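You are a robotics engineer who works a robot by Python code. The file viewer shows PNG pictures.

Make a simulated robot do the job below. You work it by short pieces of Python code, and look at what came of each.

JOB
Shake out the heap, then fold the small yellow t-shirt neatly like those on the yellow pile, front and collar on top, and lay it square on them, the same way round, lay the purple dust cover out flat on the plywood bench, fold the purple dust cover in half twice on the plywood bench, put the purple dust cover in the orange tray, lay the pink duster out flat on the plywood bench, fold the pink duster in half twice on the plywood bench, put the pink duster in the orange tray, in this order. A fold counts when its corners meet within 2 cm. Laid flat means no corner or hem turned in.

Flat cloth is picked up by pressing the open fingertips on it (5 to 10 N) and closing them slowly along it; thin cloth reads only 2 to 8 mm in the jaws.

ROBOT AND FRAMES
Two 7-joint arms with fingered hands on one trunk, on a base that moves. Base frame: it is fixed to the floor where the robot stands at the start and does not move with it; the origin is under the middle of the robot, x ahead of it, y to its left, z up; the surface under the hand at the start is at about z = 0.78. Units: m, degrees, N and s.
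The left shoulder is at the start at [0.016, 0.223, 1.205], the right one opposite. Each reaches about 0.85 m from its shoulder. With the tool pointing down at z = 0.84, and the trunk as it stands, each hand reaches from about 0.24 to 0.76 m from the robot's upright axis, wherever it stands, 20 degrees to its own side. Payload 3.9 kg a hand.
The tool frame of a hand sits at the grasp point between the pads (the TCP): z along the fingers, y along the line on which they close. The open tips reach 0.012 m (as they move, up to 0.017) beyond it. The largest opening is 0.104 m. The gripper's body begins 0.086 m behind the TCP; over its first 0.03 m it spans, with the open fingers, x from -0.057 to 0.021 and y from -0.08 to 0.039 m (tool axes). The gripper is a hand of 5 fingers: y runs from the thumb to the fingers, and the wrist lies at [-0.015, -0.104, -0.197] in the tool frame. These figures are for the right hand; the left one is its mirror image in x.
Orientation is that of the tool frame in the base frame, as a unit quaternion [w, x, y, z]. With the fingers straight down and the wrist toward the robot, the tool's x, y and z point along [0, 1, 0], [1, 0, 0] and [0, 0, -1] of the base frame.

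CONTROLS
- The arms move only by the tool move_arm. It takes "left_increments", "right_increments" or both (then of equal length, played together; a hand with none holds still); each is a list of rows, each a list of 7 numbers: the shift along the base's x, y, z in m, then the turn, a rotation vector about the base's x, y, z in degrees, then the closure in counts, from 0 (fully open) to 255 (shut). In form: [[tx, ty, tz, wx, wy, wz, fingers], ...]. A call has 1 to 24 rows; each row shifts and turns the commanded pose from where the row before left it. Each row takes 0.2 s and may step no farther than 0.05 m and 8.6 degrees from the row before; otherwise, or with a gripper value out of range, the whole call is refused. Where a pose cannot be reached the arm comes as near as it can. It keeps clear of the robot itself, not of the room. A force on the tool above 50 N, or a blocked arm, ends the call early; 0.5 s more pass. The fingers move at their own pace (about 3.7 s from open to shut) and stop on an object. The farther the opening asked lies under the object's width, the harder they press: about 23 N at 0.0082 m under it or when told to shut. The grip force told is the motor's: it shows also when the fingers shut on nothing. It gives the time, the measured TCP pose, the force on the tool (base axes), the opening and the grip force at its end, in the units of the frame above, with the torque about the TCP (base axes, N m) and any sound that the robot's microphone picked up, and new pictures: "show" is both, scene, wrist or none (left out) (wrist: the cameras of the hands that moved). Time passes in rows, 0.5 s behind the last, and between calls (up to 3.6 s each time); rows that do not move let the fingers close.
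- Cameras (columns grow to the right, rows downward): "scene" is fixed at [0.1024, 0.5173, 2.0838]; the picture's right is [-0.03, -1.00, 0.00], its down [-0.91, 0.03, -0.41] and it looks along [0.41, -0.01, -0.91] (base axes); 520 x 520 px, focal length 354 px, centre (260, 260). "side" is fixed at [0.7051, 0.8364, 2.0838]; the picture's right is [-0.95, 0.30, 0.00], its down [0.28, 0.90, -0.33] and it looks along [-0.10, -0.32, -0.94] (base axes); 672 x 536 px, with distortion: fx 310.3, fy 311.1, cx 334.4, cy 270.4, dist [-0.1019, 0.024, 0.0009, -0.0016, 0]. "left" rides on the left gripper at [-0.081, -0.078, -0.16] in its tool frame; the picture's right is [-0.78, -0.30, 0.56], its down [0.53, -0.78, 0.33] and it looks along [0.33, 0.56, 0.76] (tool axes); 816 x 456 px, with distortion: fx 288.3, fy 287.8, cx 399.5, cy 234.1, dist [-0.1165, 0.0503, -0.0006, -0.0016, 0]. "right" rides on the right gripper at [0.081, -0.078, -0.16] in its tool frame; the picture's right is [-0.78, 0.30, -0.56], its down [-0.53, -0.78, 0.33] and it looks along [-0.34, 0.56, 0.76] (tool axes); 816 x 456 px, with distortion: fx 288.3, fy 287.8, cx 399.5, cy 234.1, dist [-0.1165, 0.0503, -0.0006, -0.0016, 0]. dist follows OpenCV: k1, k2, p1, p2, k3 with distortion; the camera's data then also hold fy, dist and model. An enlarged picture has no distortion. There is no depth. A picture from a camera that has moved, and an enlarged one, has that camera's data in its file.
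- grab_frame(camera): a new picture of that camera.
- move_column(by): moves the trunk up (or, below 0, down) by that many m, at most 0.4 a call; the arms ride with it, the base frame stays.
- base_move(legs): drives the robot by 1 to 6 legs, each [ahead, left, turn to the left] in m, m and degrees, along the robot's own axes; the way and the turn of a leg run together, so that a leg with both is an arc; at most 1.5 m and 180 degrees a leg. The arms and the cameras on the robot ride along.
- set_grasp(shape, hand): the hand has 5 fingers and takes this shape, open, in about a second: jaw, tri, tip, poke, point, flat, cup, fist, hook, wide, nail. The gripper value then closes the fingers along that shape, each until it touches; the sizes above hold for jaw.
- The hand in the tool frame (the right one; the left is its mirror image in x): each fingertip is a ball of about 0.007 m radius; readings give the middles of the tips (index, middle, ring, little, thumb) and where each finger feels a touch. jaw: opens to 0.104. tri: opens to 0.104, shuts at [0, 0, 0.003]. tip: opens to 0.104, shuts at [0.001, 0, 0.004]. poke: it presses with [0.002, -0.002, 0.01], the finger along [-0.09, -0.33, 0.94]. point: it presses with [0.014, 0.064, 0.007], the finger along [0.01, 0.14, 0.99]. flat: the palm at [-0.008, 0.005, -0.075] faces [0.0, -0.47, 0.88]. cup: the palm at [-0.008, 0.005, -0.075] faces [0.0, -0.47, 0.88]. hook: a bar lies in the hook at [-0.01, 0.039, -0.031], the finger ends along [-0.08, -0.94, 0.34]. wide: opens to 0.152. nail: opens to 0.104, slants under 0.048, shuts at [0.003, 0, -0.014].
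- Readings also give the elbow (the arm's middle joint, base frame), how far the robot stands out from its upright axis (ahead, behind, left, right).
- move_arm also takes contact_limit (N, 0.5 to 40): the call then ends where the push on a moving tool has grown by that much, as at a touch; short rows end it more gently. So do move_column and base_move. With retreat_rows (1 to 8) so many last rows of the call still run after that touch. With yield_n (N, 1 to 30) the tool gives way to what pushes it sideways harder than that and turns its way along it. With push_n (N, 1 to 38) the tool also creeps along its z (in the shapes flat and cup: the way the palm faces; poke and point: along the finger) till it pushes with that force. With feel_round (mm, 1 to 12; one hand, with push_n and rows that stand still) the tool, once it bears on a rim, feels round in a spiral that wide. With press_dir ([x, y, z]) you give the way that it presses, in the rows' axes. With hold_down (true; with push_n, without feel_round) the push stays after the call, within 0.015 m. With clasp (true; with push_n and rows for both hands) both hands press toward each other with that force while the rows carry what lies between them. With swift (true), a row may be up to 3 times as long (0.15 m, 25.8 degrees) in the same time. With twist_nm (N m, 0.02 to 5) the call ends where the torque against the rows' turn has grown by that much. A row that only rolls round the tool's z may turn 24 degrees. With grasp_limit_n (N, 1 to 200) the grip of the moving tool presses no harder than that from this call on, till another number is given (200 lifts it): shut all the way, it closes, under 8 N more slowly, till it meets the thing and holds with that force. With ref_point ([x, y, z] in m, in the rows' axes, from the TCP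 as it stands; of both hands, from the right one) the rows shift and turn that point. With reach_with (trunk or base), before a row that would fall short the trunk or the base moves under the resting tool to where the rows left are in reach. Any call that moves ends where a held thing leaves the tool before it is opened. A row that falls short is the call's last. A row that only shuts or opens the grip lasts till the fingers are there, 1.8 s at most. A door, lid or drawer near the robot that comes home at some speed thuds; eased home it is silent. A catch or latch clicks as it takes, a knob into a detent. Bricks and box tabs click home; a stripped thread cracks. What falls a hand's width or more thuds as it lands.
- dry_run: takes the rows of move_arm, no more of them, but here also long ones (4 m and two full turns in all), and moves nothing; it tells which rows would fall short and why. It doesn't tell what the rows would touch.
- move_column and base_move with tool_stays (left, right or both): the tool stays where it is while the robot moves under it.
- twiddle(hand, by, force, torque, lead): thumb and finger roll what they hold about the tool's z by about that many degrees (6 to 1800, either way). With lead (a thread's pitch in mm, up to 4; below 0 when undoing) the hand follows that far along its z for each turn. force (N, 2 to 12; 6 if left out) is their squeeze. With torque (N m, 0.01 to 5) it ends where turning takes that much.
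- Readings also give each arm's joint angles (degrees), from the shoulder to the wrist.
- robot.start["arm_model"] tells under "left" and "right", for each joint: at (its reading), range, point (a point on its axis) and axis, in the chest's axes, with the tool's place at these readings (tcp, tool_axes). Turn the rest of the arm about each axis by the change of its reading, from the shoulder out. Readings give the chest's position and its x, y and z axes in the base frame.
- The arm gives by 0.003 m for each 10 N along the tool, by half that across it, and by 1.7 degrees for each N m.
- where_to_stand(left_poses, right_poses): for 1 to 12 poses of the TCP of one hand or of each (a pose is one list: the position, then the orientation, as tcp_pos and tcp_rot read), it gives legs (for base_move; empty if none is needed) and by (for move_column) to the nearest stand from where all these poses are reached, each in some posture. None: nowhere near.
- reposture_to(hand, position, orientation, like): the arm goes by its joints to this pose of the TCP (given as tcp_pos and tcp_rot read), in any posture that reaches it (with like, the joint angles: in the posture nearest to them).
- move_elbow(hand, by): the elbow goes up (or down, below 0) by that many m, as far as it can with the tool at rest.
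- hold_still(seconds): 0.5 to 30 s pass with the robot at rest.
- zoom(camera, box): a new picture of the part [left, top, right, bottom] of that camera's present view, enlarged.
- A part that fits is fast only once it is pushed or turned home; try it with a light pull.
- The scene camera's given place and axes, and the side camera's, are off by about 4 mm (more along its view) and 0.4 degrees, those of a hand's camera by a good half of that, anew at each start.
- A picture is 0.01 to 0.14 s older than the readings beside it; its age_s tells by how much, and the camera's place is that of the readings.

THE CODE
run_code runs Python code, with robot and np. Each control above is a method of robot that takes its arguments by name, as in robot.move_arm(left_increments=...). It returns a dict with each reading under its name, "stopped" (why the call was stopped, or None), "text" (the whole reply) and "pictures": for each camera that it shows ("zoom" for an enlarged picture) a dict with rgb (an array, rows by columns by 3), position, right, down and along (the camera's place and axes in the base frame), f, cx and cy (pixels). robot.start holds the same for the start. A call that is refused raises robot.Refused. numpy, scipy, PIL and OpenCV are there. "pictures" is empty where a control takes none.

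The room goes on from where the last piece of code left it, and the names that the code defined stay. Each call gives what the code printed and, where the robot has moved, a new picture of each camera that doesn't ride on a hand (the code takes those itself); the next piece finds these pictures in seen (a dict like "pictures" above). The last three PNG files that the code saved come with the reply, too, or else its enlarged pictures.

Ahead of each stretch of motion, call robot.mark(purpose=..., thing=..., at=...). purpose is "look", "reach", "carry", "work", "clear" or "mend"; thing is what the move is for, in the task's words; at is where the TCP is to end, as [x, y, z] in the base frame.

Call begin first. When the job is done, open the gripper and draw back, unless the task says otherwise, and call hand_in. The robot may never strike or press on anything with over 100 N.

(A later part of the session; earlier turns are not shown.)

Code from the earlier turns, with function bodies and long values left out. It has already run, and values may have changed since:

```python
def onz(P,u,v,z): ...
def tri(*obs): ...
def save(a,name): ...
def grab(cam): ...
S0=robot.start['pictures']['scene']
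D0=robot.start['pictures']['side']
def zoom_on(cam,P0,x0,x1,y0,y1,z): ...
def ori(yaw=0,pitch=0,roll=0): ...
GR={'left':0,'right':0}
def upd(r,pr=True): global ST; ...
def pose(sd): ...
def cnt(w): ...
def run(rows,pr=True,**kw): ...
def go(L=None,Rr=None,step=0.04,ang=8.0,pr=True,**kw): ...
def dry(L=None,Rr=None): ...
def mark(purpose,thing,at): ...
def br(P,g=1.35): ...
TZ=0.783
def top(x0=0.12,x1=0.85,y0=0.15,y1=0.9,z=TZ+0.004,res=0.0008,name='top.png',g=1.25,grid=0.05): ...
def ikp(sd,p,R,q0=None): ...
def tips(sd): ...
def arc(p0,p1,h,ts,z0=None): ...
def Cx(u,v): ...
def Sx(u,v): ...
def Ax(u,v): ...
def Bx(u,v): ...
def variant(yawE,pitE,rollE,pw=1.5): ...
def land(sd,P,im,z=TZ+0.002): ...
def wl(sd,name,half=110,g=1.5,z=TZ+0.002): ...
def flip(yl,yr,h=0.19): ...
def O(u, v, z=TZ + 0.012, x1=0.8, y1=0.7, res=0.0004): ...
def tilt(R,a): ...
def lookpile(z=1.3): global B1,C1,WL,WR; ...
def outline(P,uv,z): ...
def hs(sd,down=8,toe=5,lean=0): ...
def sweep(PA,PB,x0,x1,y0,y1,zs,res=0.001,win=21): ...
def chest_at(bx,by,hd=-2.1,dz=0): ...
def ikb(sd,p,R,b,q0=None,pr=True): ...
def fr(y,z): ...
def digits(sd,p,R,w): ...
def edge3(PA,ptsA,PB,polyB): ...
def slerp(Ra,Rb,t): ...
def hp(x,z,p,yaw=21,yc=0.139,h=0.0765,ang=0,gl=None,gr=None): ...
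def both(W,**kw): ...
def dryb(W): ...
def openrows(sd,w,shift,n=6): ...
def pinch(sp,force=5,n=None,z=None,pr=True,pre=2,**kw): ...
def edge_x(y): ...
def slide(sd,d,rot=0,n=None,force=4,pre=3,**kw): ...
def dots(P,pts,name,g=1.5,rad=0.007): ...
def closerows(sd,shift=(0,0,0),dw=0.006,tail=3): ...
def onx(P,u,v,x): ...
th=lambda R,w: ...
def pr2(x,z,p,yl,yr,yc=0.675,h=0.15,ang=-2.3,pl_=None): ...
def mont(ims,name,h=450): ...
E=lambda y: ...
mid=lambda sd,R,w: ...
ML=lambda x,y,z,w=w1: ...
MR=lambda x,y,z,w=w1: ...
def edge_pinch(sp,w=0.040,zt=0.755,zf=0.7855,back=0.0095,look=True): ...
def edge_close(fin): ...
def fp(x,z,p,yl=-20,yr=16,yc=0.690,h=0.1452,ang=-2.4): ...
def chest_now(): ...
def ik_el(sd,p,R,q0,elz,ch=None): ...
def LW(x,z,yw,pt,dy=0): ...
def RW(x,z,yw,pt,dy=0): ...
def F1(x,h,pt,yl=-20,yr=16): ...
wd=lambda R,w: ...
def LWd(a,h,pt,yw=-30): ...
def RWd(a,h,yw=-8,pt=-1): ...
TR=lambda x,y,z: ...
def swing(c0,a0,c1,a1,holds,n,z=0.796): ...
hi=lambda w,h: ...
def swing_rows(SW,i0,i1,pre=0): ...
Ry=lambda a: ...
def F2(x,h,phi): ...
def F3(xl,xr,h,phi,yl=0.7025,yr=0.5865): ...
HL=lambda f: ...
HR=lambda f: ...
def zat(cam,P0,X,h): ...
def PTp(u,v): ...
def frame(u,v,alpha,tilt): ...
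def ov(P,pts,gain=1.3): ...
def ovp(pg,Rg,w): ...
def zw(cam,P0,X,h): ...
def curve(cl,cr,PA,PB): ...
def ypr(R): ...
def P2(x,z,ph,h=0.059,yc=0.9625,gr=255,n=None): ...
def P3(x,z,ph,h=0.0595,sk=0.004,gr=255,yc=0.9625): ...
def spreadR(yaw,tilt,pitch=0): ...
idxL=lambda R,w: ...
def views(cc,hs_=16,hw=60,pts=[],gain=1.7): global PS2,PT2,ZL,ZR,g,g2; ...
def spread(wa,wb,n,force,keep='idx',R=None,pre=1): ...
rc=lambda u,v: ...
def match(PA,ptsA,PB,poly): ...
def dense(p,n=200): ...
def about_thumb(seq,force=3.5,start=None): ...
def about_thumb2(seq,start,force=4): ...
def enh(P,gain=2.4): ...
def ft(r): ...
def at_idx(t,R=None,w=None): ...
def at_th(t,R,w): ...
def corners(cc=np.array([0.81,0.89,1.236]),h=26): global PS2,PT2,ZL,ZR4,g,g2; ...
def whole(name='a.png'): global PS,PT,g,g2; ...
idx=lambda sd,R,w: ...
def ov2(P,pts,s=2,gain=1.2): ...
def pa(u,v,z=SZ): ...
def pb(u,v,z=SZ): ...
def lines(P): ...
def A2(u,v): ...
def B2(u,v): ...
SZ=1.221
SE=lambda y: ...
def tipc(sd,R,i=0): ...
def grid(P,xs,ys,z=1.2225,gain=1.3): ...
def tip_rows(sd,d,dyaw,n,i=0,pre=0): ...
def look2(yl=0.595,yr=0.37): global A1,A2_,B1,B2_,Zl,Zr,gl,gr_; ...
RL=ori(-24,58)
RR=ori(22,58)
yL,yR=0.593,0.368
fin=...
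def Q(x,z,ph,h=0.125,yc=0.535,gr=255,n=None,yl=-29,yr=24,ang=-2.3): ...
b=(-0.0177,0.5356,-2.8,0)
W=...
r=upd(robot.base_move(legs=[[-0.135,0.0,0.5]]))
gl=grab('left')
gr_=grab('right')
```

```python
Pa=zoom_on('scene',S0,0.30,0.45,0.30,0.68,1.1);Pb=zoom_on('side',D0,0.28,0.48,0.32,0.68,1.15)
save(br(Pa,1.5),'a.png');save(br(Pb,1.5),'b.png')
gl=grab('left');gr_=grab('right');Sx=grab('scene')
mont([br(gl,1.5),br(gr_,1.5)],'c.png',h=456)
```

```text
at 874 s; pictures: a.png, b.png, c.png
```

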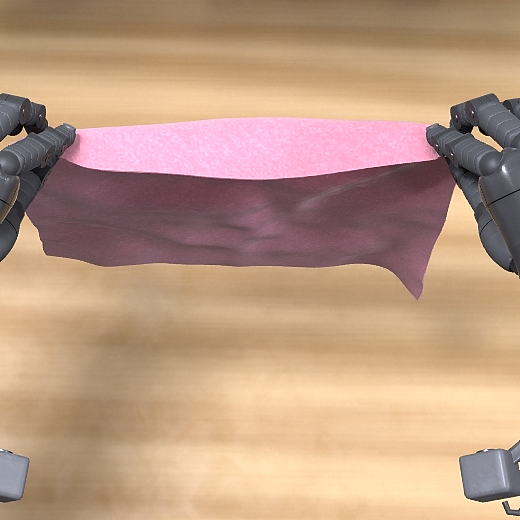

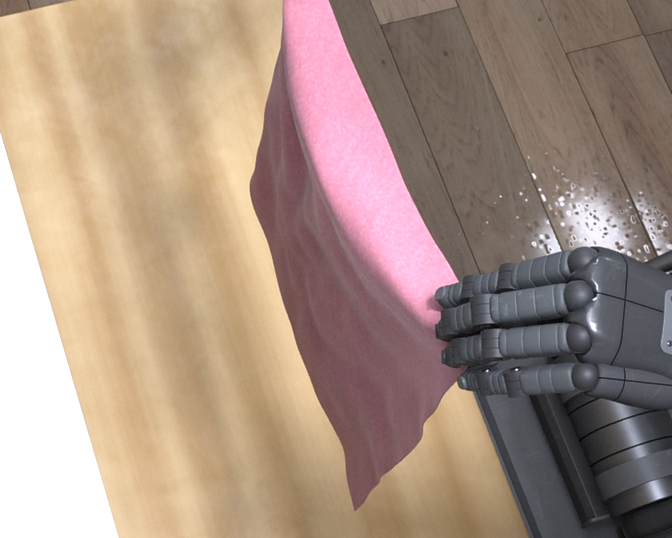

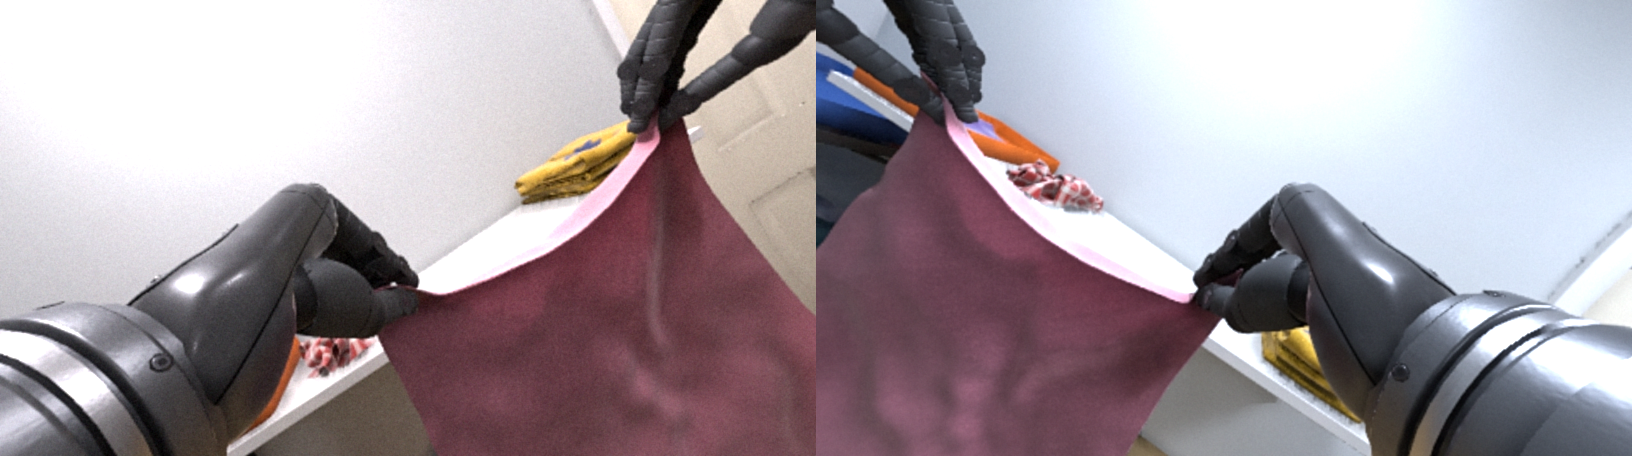

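```python
print('LL',tri((Pa,46,255),(Pb,356,510)))
edge3(Pa,[(105,266),(200,265),(300,267),(375,265)],Pb,[(356,510),(345,460),(318,400),(292,335),(270,255),(250,185),(262,130)])
for z in(1.05,1.06,1.07,1.08,1.09): print(z,onz(Pa,418,299,z).round(3))
Pa2=zoom_on('scene',S0,0.30,0.45,0.30,0.68,1.1);print(np.abs(Pa2['rgb'].astype(int)-Pa['rgb']).mean())
Z1=zat('scene',S0,onz(Pa,410,280,1.06),14);Z2=zat('scene',S0,onz(Pa,50,240,1.06),14)
mont([br(Pa2,1.5),br(Z1,2),br(Z2,2)],'a.png',h=520)
```

```text
LL (array([0.3971, 0.6626, 1.0428]), [0.0025, 0.0025])
(105, 266) [0.389 0.612 1.039] [0.0, 0.0] [338. 445.]
(200, 265) [0.389 0.535 1.033] [0.0003, 0.0003] [301. 357.]
(300, 267) [0.383 0.453 1.039] [0.0003, 0.0003] [271. 259.]
(375, 265) [0.38  0.393 1.049] [0.0002, 0.0002] [251. 189.]
1.05 [0.35  0.361 1.05 ]
1.06 [0.348 0.362 1.06 ]
1.07 [0.346 0.364 1.07 ]
1.08 [0.343 0.365 1.08 ]
1.09 [0.341 0.367 1.09 ]
1.488163214990138
at 876 s; pictures: a.png
```

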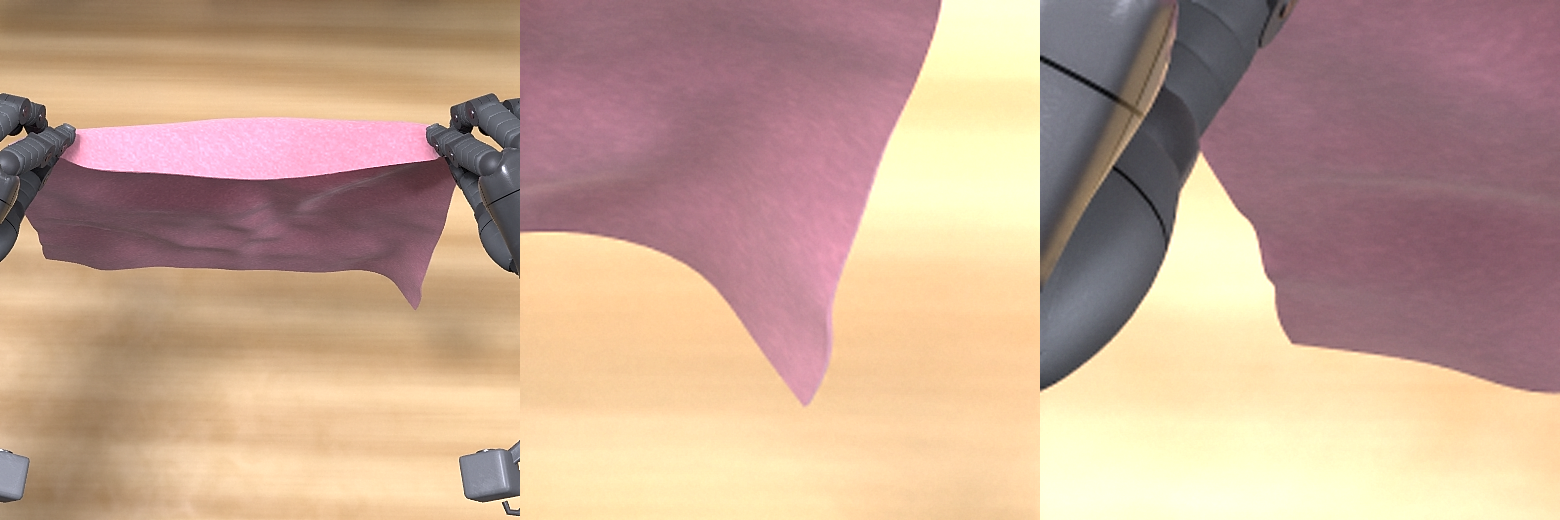

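```python
kw=dict(h=0.128,yc=0.545,yl=-28,yr=23)
W=[Q(0.44,1.22,6,h=0.126,yc=0.52,yl=-28,yr=23),Q(0.52,1.125,3,**kw),Q(0.575,1.102,2,**kw),Q(0.595,1.098,2,**kw)]
W2=[Q(0.585,1.083,2,**kw),Q(0.555,1.070,2,**kw),Q(0.525,1.058,2,**kw),Q(0.49,1.035,2,**kw)]
dryb(W+W2)
mark('carry','pink duster',W[-1][0][0])
r=both(W,step=0.03)
Pa=zoom_on('scene',S0,0.45,0.68,0.35,0.73,0.85)
gl=grab('left');gr_=grab('right')
mont([br(gl,1.5),br(gr_,1.5)],'c.png',h=456);save(br(Pa,1.5),'a.png')
```

```text
every row is in reach
  | left joints allow a turn about the tool's z of: [0.0, 0.0]
  | right joints allow a turn about the tool's z of: [90.0, -80.0]
  | stops so far: 1, the hardest at 63 N
  L [0.6003 0.6729 1.0968] ypr [-26.  56.  -2.] F [-0.6, -0.1, 0.1] w 0.0 g 22.8 q [56, 25, -35, 68, 71, -15, -24] el [0.13, 0.884, 1.046]
  R [0.5893 0.418  1.0987] ypr [22. 56.  1.] F [0.4, 0.1, -0.5] w 0.0 g 22.9 q [63, 25, -52, 70, 18, -12, 38] el [0.122, 0.182, 1.071]
  t 879.4 base [-0.156, 0.5457, -2.0] chest [-0.1748, 0.5417, 1.2045]
at 879 s; pictures: scene, side, c.png, a.png
```

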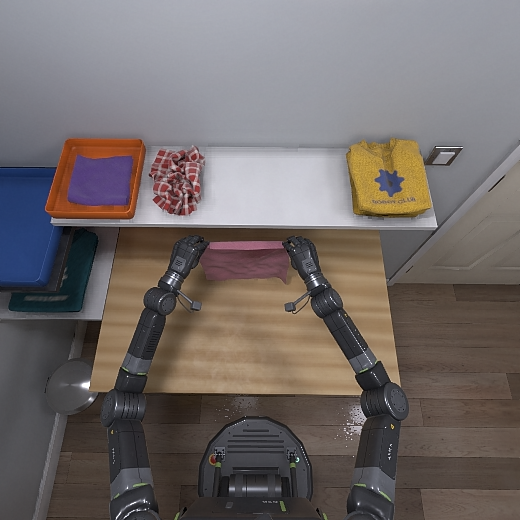

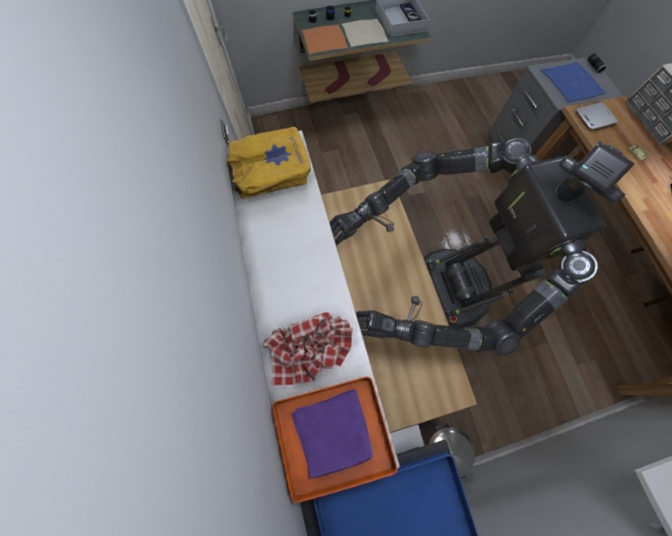

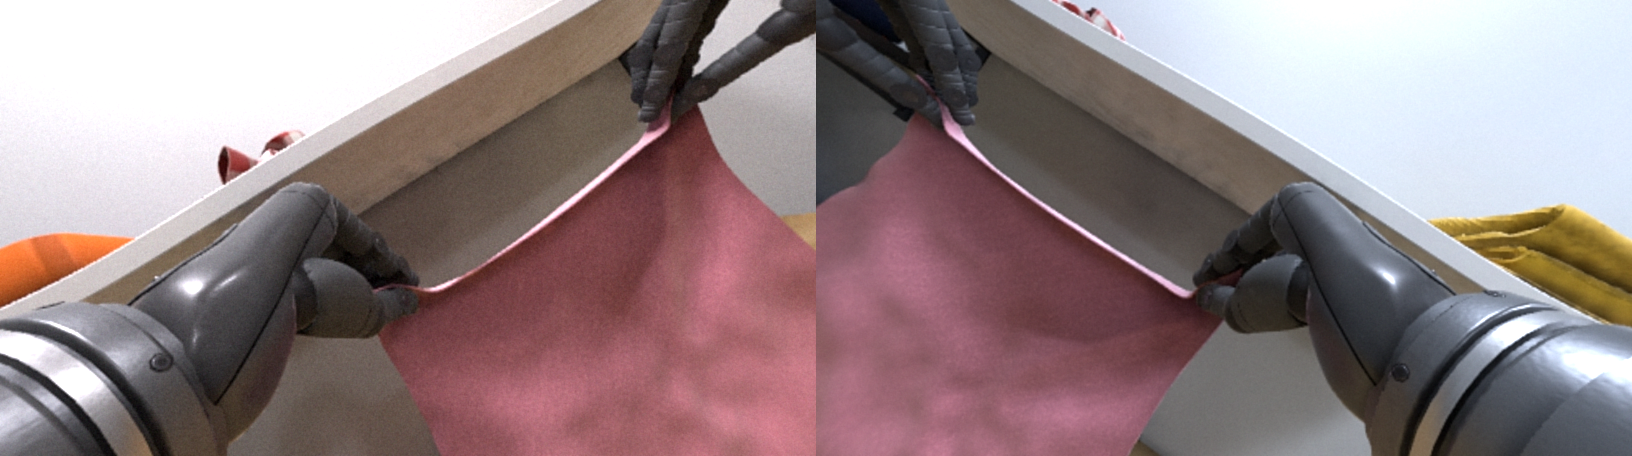

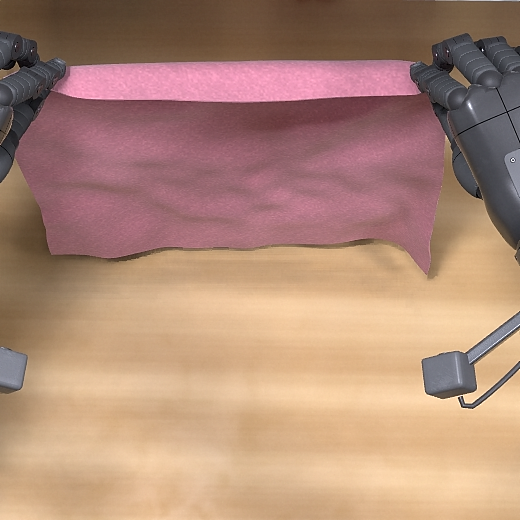

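```python
mark('carry','pink duster',W2[-1][0][0])
r=both(W2,step=0.02)
Pa=zoom_on('scene',S0,0.42,0.66,0.35,0.73,0.82)
Pb=zoom_on('side',D0,0.40,0.62,0.35,0.73,0.82)
gl=grab('left');gr_=grab('right')
mont([br(gl,1.5),br(gr_,1.5)],'c.png',h=456);save(br(Pa,1.5),'a.png');save(br(Pb,1.5),'b.png')
```

```text
| left joints allow a turn about the tool's z of: [10.0, -30.0]
  | right joints allow a turn about the tool's z of: [50.0, -300.0]
  | stops so far: 1, the hardest at 63 N
  L [0.494 0.673 1.036] ypr [-26.  56.  -2.] F [-0.6, -0.2, 0.1] w 0.0 g 23.2 q [31, 26, -21, 94, 46, -20, -9] el [0.039, 0.897, 0.957]
  R [0.4847 0.416  1.0342] ypr [22. 56.  2.] F [0.4, 0.5, -0.6] w 0.0 g 23.3 q [38, 30, -38, 95, 4, -18, 40] el [0.037, 0.159, 0.982]
  t 882.3 base [-0.156, 0.5457, -2.0] chest [-0.1761, 0.5417, 1.2042]
at 882 s; pictures: scene, side, c.png, a.png, b.png
```

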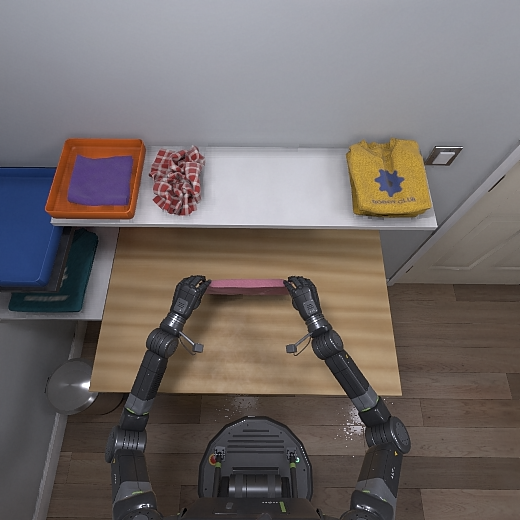

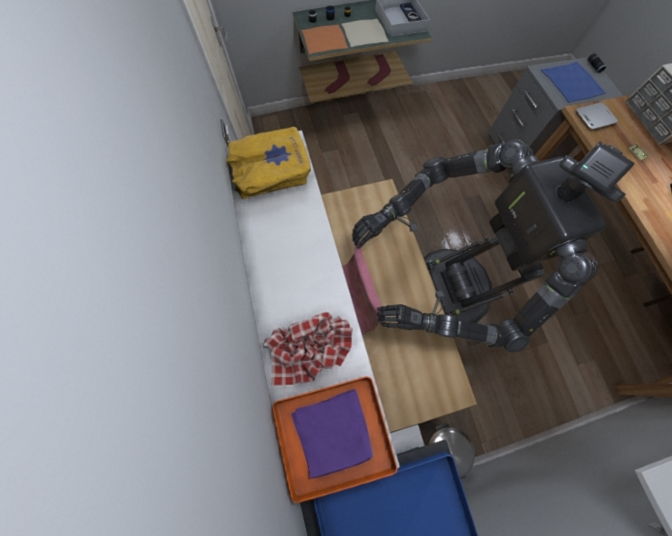

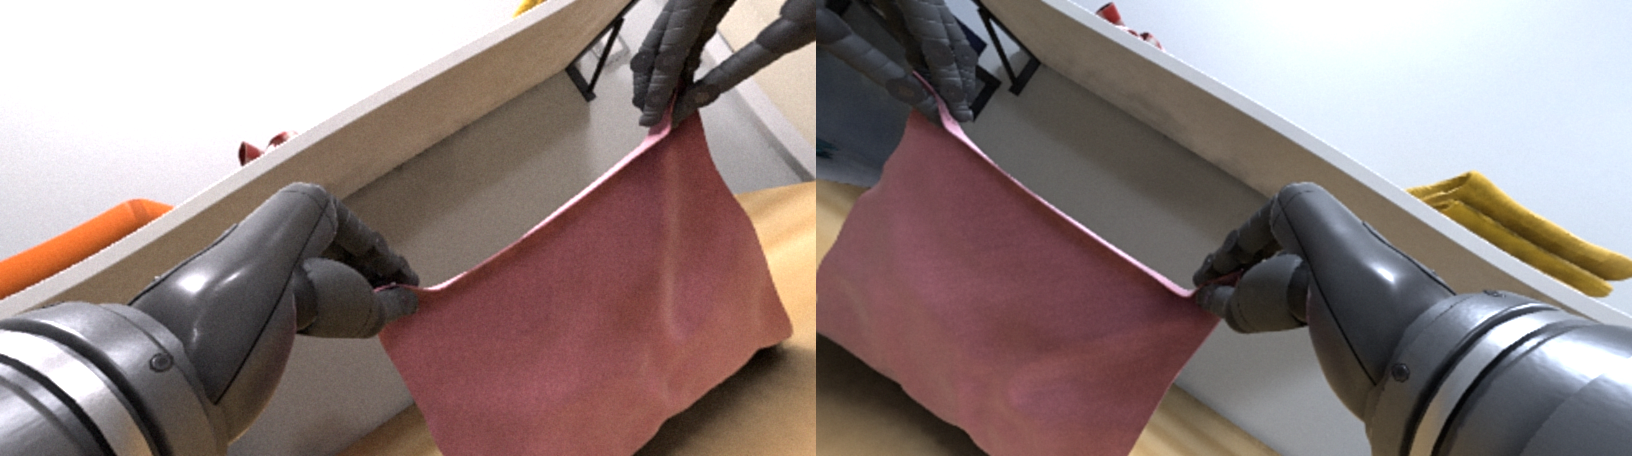

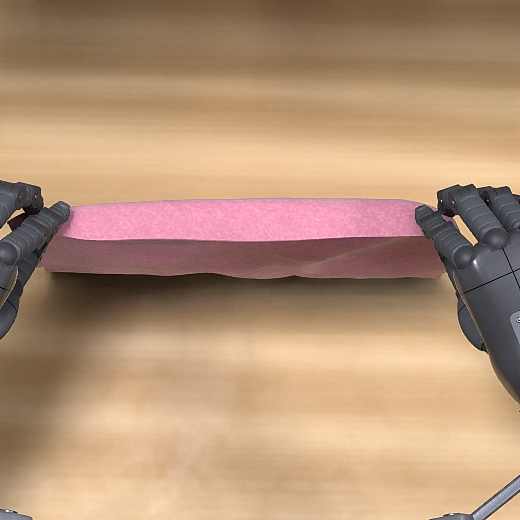

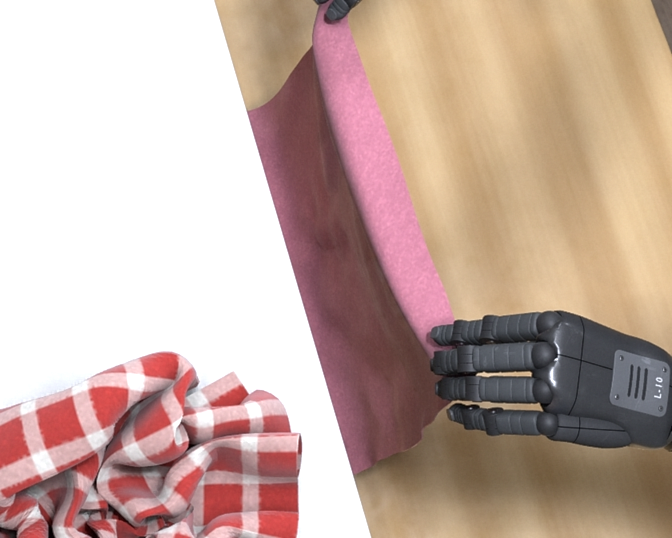

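```python
W3=[Q(0.41,0.984,2,**kw),Q(0.335,0.933,2,**kw),Q(0.277,0.883,1,**kw),Q(0.236,0.838,0,**kw)]
dryb(W3+[Q(0.208,0.806,0,**kw)])
mark('carry','pink duster',W3[-1][0][0])
r=both(W3,step=0.022)
Ps=top(0.14,0.62,0.32,0.78,z=TZ+0.002,res=0.0006,name='a.png',g=1.15)
gl=grab('left');gr_=grab('right')
mont([br(gl,1.3),br(gr_,1.3)],'c.png',h=456)
```

```text
every row is in reach
  | left joints allow a turn about the tool's z of: [120.0, -40.0]
  | right joints allow a turn about the tool's z of: [30.0, -90.0]
  | stops so far: 1, the hardest at 63 N
  L [0.2417 0.6732 0.838 ] ypr [-29.  58.   1.] F [-0.4, -0.4, 0.1] w 0.0 g 23.2 q [-18, 33, -22, 110, 33, 17, -12] el [-0.199, 0.938, 0.935]
  R [0.2313 0.4166 0.8388] ypr [23. 58.  0.] F [0.4, 0.1, -0.8] w 0.0 g 23.0 q [-22, 17, -14, 111, -20, 12, 29] el [-0.253, 0.231, 0.906]
  t 887.3 base [-0.1559, 0.5457, -2.0] chest [-0.1796, 0.5421, 1.2041]
at 888 s; pictures: scene, side, a.png, c.png
```

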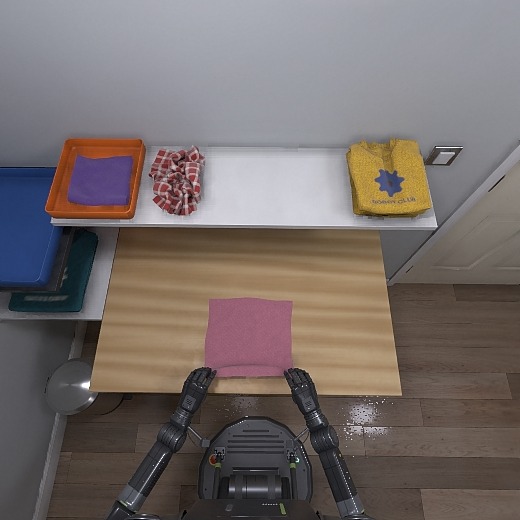

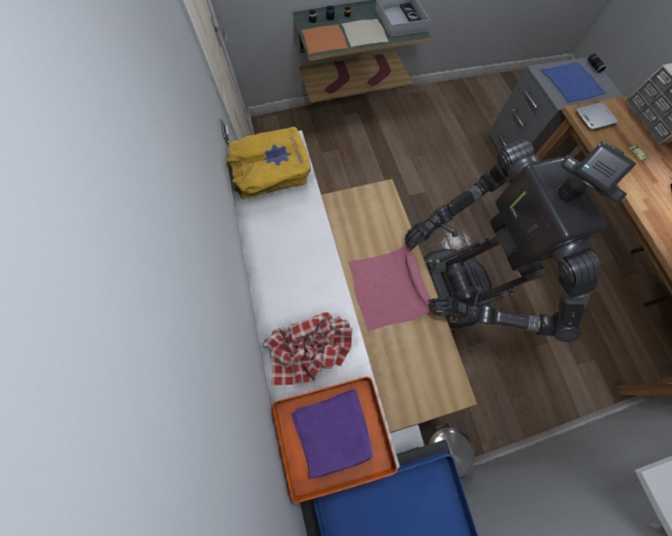

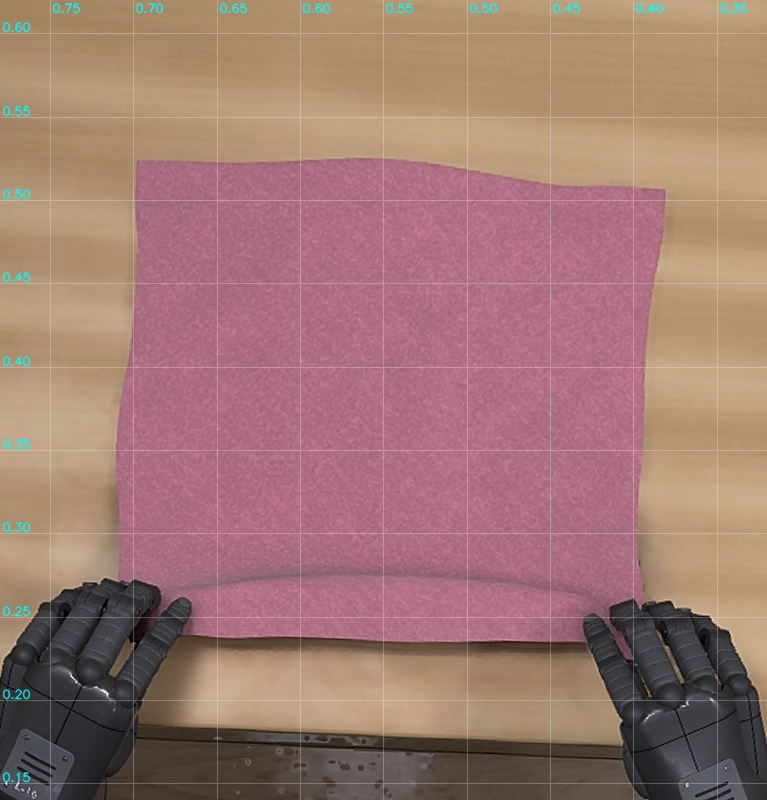

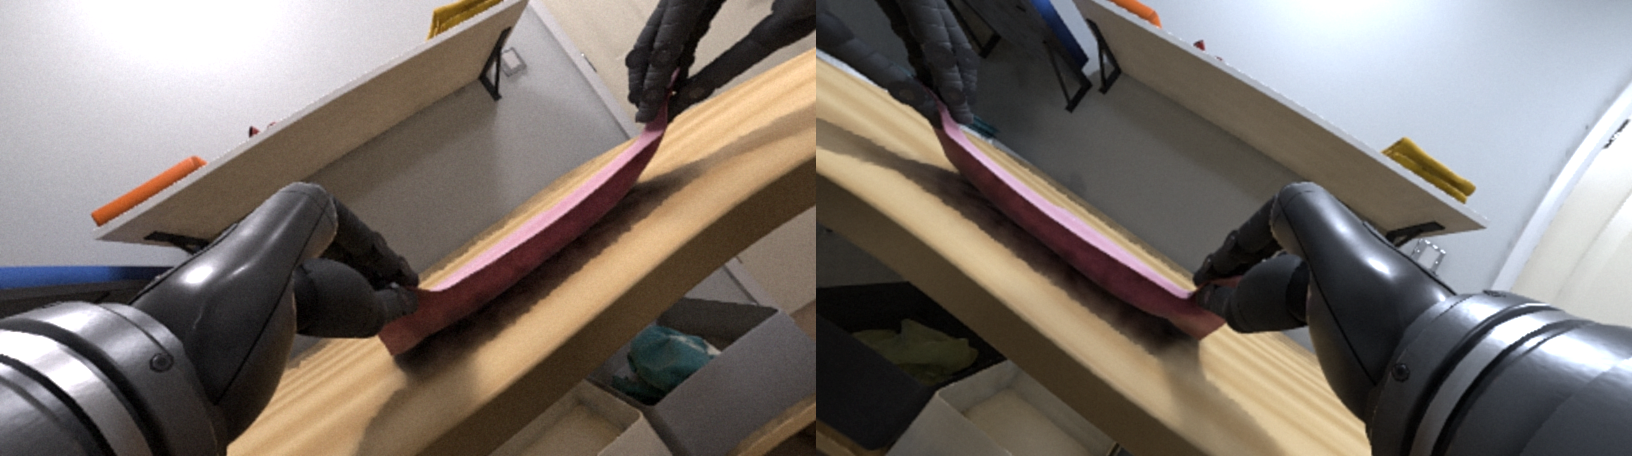

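```python
Wl=[Q(0.218,0.817,0,**kw),Q(0.207,0.803,0,**kw)]
mark('carry','pink duster',Wl[-1][0][0])
r=both(Wl,step=0.012);ft(r)
for sd in('left','right'): print(np.round(tips(sd),3).tolist())
rows={}
for sd in('left','right'):
    p,R=pose(sd);sh=th(R,0.0)-th(R,0.032)
    rows[sd+'_increments']=openrows(sd,0.032,[float(x) for x in sh*[0.5,0.5,0.9]])
mark('clear','pink duster',pose('left')[0]+[0,0.04,0.012])
r=run(rows);ft(r)
for sd in('left','right'): print(np.round(tips(sd),3).tolist())
gl=grab('left');gr_=grab('right')
Zl=zw('left',gl,pose('left')[0],110);Zr=zw('right',gr_,pose('right')[0],110)
save(np.vstack([br(Zl,1.5),br(Zr,1.5)]),'c.png')
Ps=top(0.14,0.56,0.32,0.78,z=TZ+0.002,res=0.0006,name='a.png',g=1.15)
```

```text
| left joints allow a turn about the tool's z of: [120.0, -50.0]
  | right joints allow a turn about the tool's z of: [30.0, -90.0]
  | stops so far: 1, the hardest at 63 N
  L [0.2116 0.6727 0.8034] ypr [-28.  59.   0.] F [-0.6, -0.1, 0.5] w 0.0 g 23.7 q [-20, 34, -27, 105, 33, 26, -14] el [-0.209, 0.942, 0.94]
  R [0.2017 0.4177 0.8028] ypr [23. 58.  0.] F [0.7, 0.1, -0.8] w 0.0 g 22.7 q [-26, 12, -11, 106, -25, 21, 30] el [-0.279, 0.257, 0.91]
  t 889.1 base [-0.1559, 0.5457, -2.0] chest [-0.1801, 0.5423, 1.204]
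[[0.215, 0.664, 0.805], [0.222, 0.682, 0.804], [0.225, 0.697, 0.803], [0.224, 0.715, 0.811], [0.211, 0.673, 0.796]]
[[0.206, 0.426, 0.803], [0.211, 0.41, 0.804], [0.213, 0.392, 0.802], [0.208, 0.375, 0.81], [0.202, 0.415, 0.796]]
  | left joints allow a turn about the tool's z of: [120.0, -50.0]
  | right joints allow a turn about the tool's z of: [30.0, -90.0]
  | stops so far: 1, the hardest at 63 N
  L [0.2151 0.671  0.8154] ypr [-28.  59.   0.] F [-0.6, 0.2, 0.2] w 0.031 g 0.0 q [-21, 34, -26, 107, 34, 24, -14] el [-0.21, 0.941, 0.94]
  R [0.2057 0.4199 0.8144] ypr [23. 58.  0.] F [0.1, 0.3, -1.0] w 0.0322 g 0.0 q [-26, 13, -12, 108, -25, 19, 30] el [-0.2771, 0.2519, 0.91]
  t 890.9 base [-0.1559, 0.5457, -2.0] chest [-0.1801, 0.5423, 1.204]
[[0.227, 0.658, 0.833], [0.233, 0.673, 0.833], [0.239, 0.69, 0.835], [0.237, 0.706, 0.843], [0.207, 0.676, 0.793]]
[[0.218, 0.432, 0.831], [0.225, 0.416, 0.832], [0.228, 0.399, 0.833], [0.226, 0.382, 0.842], [0.196, 0.415, 0.792]]
at 891 s; pictures: scene, side, c.png, a.png
```

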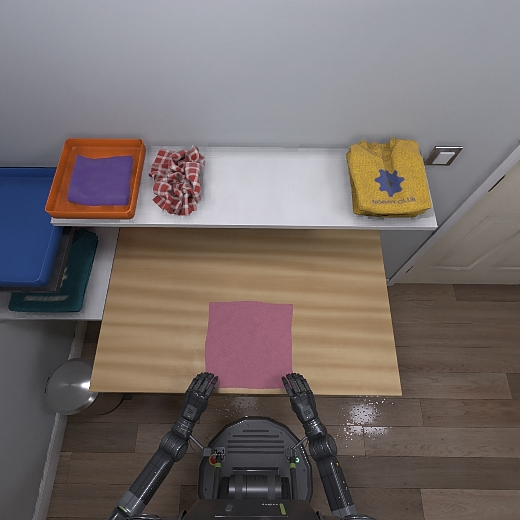

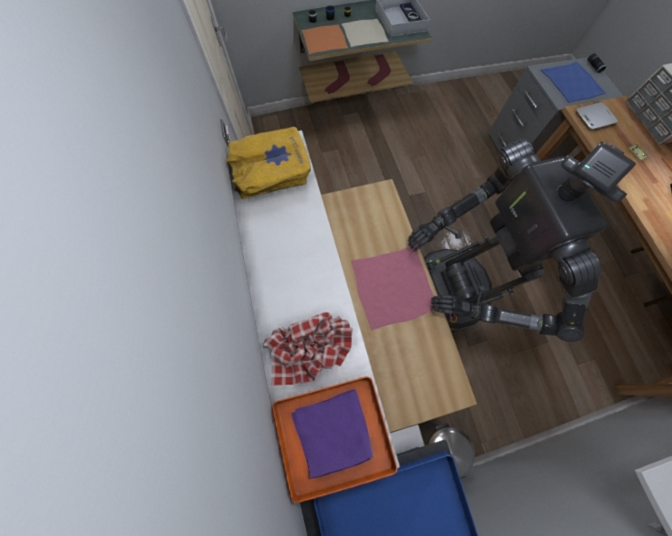

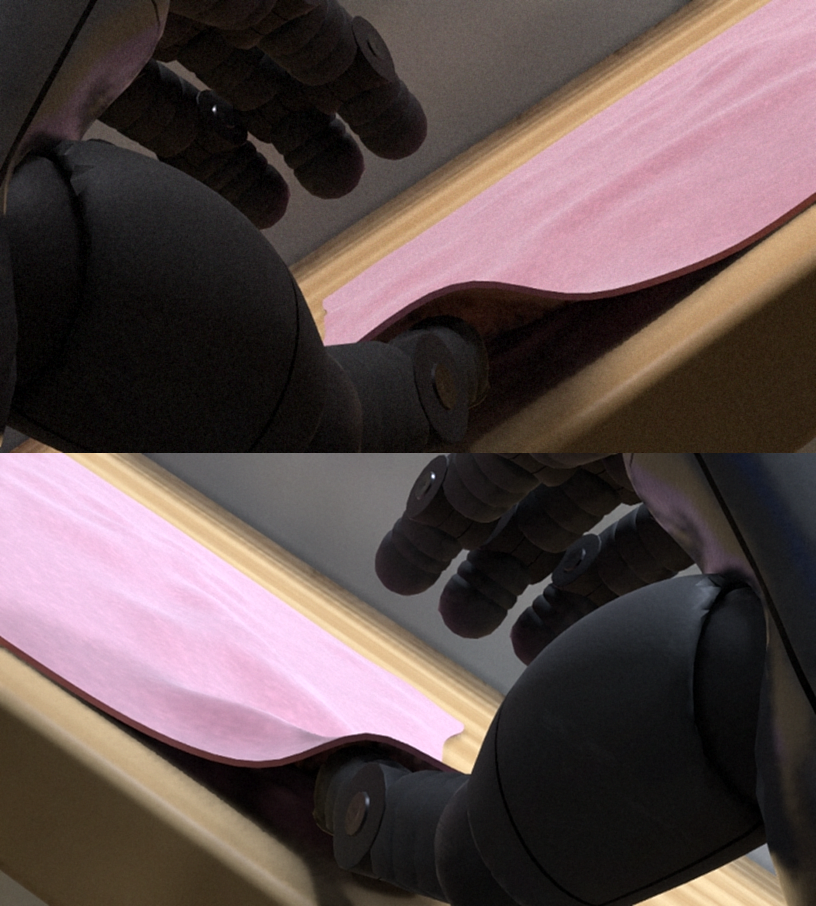

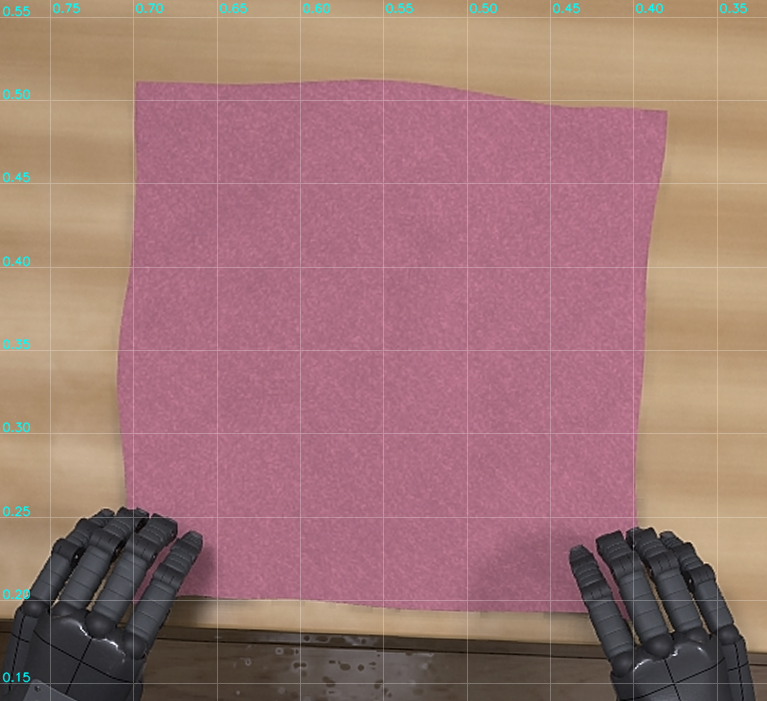

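```python
gL,gR=GR['left'],GR['right']
mark('clear','pink duster',pose('left')[0]+[-0.022,0.036,0])
r=run({'left_increments':[[-0.002,0.009,0,0,0,0,gL]]*3+[[-0.008,0.006,0.001,0,0,0,gL]]*2,'right_increments':[[-0.002,-0.009,0,0,0,0,gR]]*3+[[-0.008,-0.006,0.001,0,0,0,gR]]*2})
gl=grab('left');gr_=grab('right')
Zl=zw('left',gl,[0.21,0.68,0.785],130);Zr=zw('right',gr_,[0.2,0.41,0.785],130)
save(np.vstack([br(Zl,1.3),br(Zr,1.2)]),'c.png')
Ps=top(0.14,0.56,0.32,0.78,z=TZ+0.002,res=0.0006,name='a.png',g=1.15)
save(br(zoom_on('side',D0,0.16,0.53,0.36,0.74,TZ),1.3),'b.png')
```

```text
| left joints allow a turn about the tool's z of: [110.0, -50.0]
  | right joints allow a turn about the tool's z of: [40.0, -200.0]
  | stops so far: 1, the hardest at 63 N
  L [0.1935 0.7102 0.8175] ypr [-28.  59.   0.] F [-0.5, -0.1, 0.3] w 0.031 g 0.0 q [-26, 40, -23, 108, 34, 29, -11] el [-0.223, 0.972, 0.968]
  R [0.1838 0.3804 0.8168] ypr [23. 58.  0.] F [0.4, 0.3, -0.8] w 0.0324 g 0.1 q [-31, 17, -7, 110, -22, 22, 32] el [-0.297, 0.228, 0.927]
  t 892.6 base [-0.1559, 0.5457, -2.0] chest [-0.1802, 0.5422, 1.2039]
at 893 s; pictures: scene, side, c.png, a.png, b.png
```

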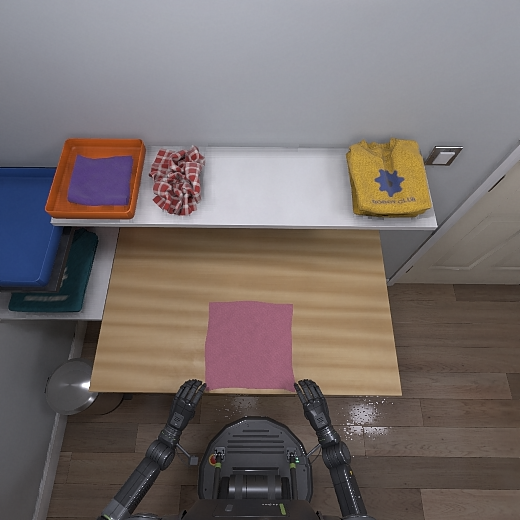

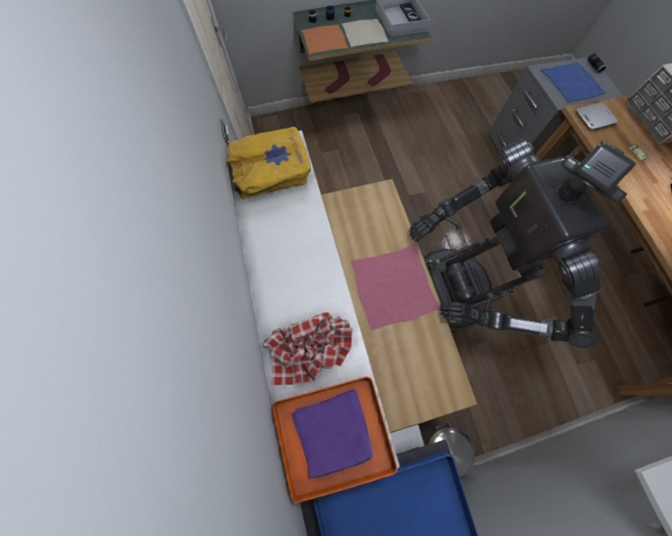

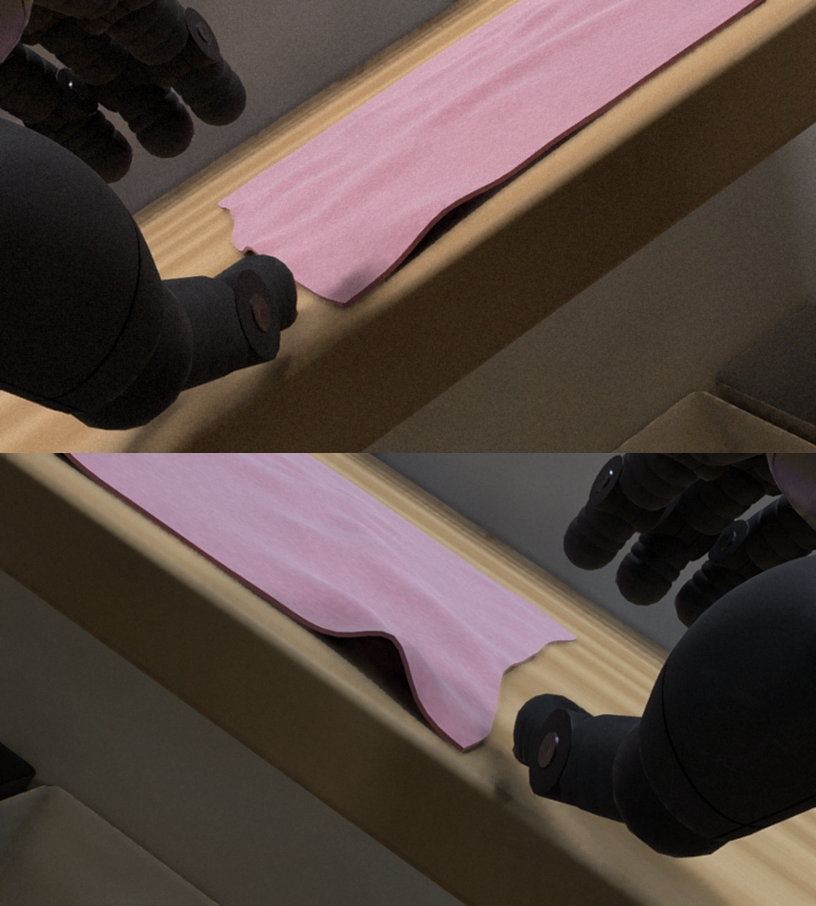

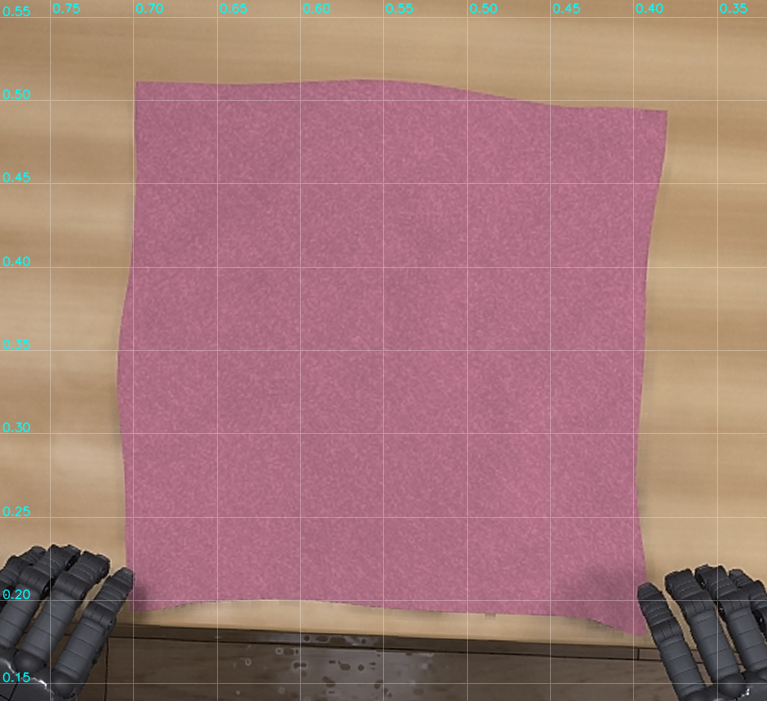

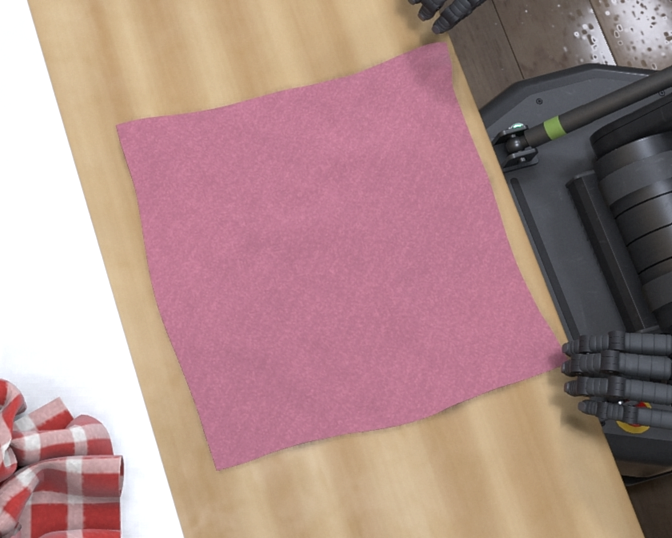

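```python
RL=ori(-26,58);RR=ori(23,58);w_=0.075
tL=np.array([0.229,0.657,0.7895]);tR=np.array([0.219,0.434,0.7895])
pL=tL-idx('left',RL,w_);pR=tR-idx('right',RR,w_)
aL=at_th([E(0.71)-0.02,0.712,0.79],RL,0.045);aR=at_th([E(0.38)-0.02,0.382,0.79],RR,0.045)
bL=at_th([E(0.70)-0.017,0.700,0.738],RL,w_);bR=at_th([E(0.39)-0.017,0.392,0.738],RR,w_)
WL=[(aL,RL,cnt(0.045),3),(bL,RL,cnt(w_),6),(pL+[0,0,0.018],RL,cnt(w_),3)];WR=[(aR,RR,cnt(0.045),3),(bR,RR,cnt(w_),6),(pR+[0,0,0.018],RR,cnt(w_),3)]
dry(WL,WR)
mark('reach','pink duster',pL)
r=go(WL,WR);ft(r)
for sd in('left','right'): print(np.round(tips(sd),3).tolist())
Ps=top(0.14,0.56,0.32,0.78,z=TZ+0.002,res=0.0006,name='a.png',g=1.15)
gl=grab('left');gr_=grab('right')
Zl=zw('left',gl,[0.20,0.67,0.785],130);Zr=zw('right',gr_,[0.19,0.42,0.785],130)
save(np.vstack([br(Zl,1.3),br(Zr,1.2)]),'c.png')
```

```text
every row is in reach
  | left joints allow a turn about the tool's z of: [130.0, -60.0]
  | right joints allow a turn about the tool's z of: [30.0, -250.0]
  | stops so far: 1, the hardest at 63 N
  L [0.2075 0.6744 0.7717] ypr [-26.  58.  -0.] F [-0.6, -0.1, 0.4] w 0.0746 g 0.0 q [-20, 31, -28, 99, 31, 30, -13] el [-0.211, 0.927, 0.931]
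  R [0.1969 0.4174 0.7711] ypr [24. 58. -1.] F [0.4, 0.1, -0.5] w 0.0739 g 0.1 q [-26, 10, -10, 98, -24, 28, 26] el [-0.275, 0.268, 0.9061]
  t 896.2 base [-0.1559, 0.5457, -2.0] chest [-0.1802, 0.5422, 1.204]
[[0.229, 0.658, 0.807], [0.237, 0.673, 0.806], [0.241, 0.689, 0.81], [0.238, 0.708, 0.819], [0.188, 0.684, 0.731]]
[[0.219, 0.433, 0.807], [0.226, 0.418, 0.808], [0.23, 0.401, 0.809], [0.225, 0.383, 0.818], [0.177, 0.409, 0.731]]
at 896 s; pictures: scene, side, a.png, c.png
```

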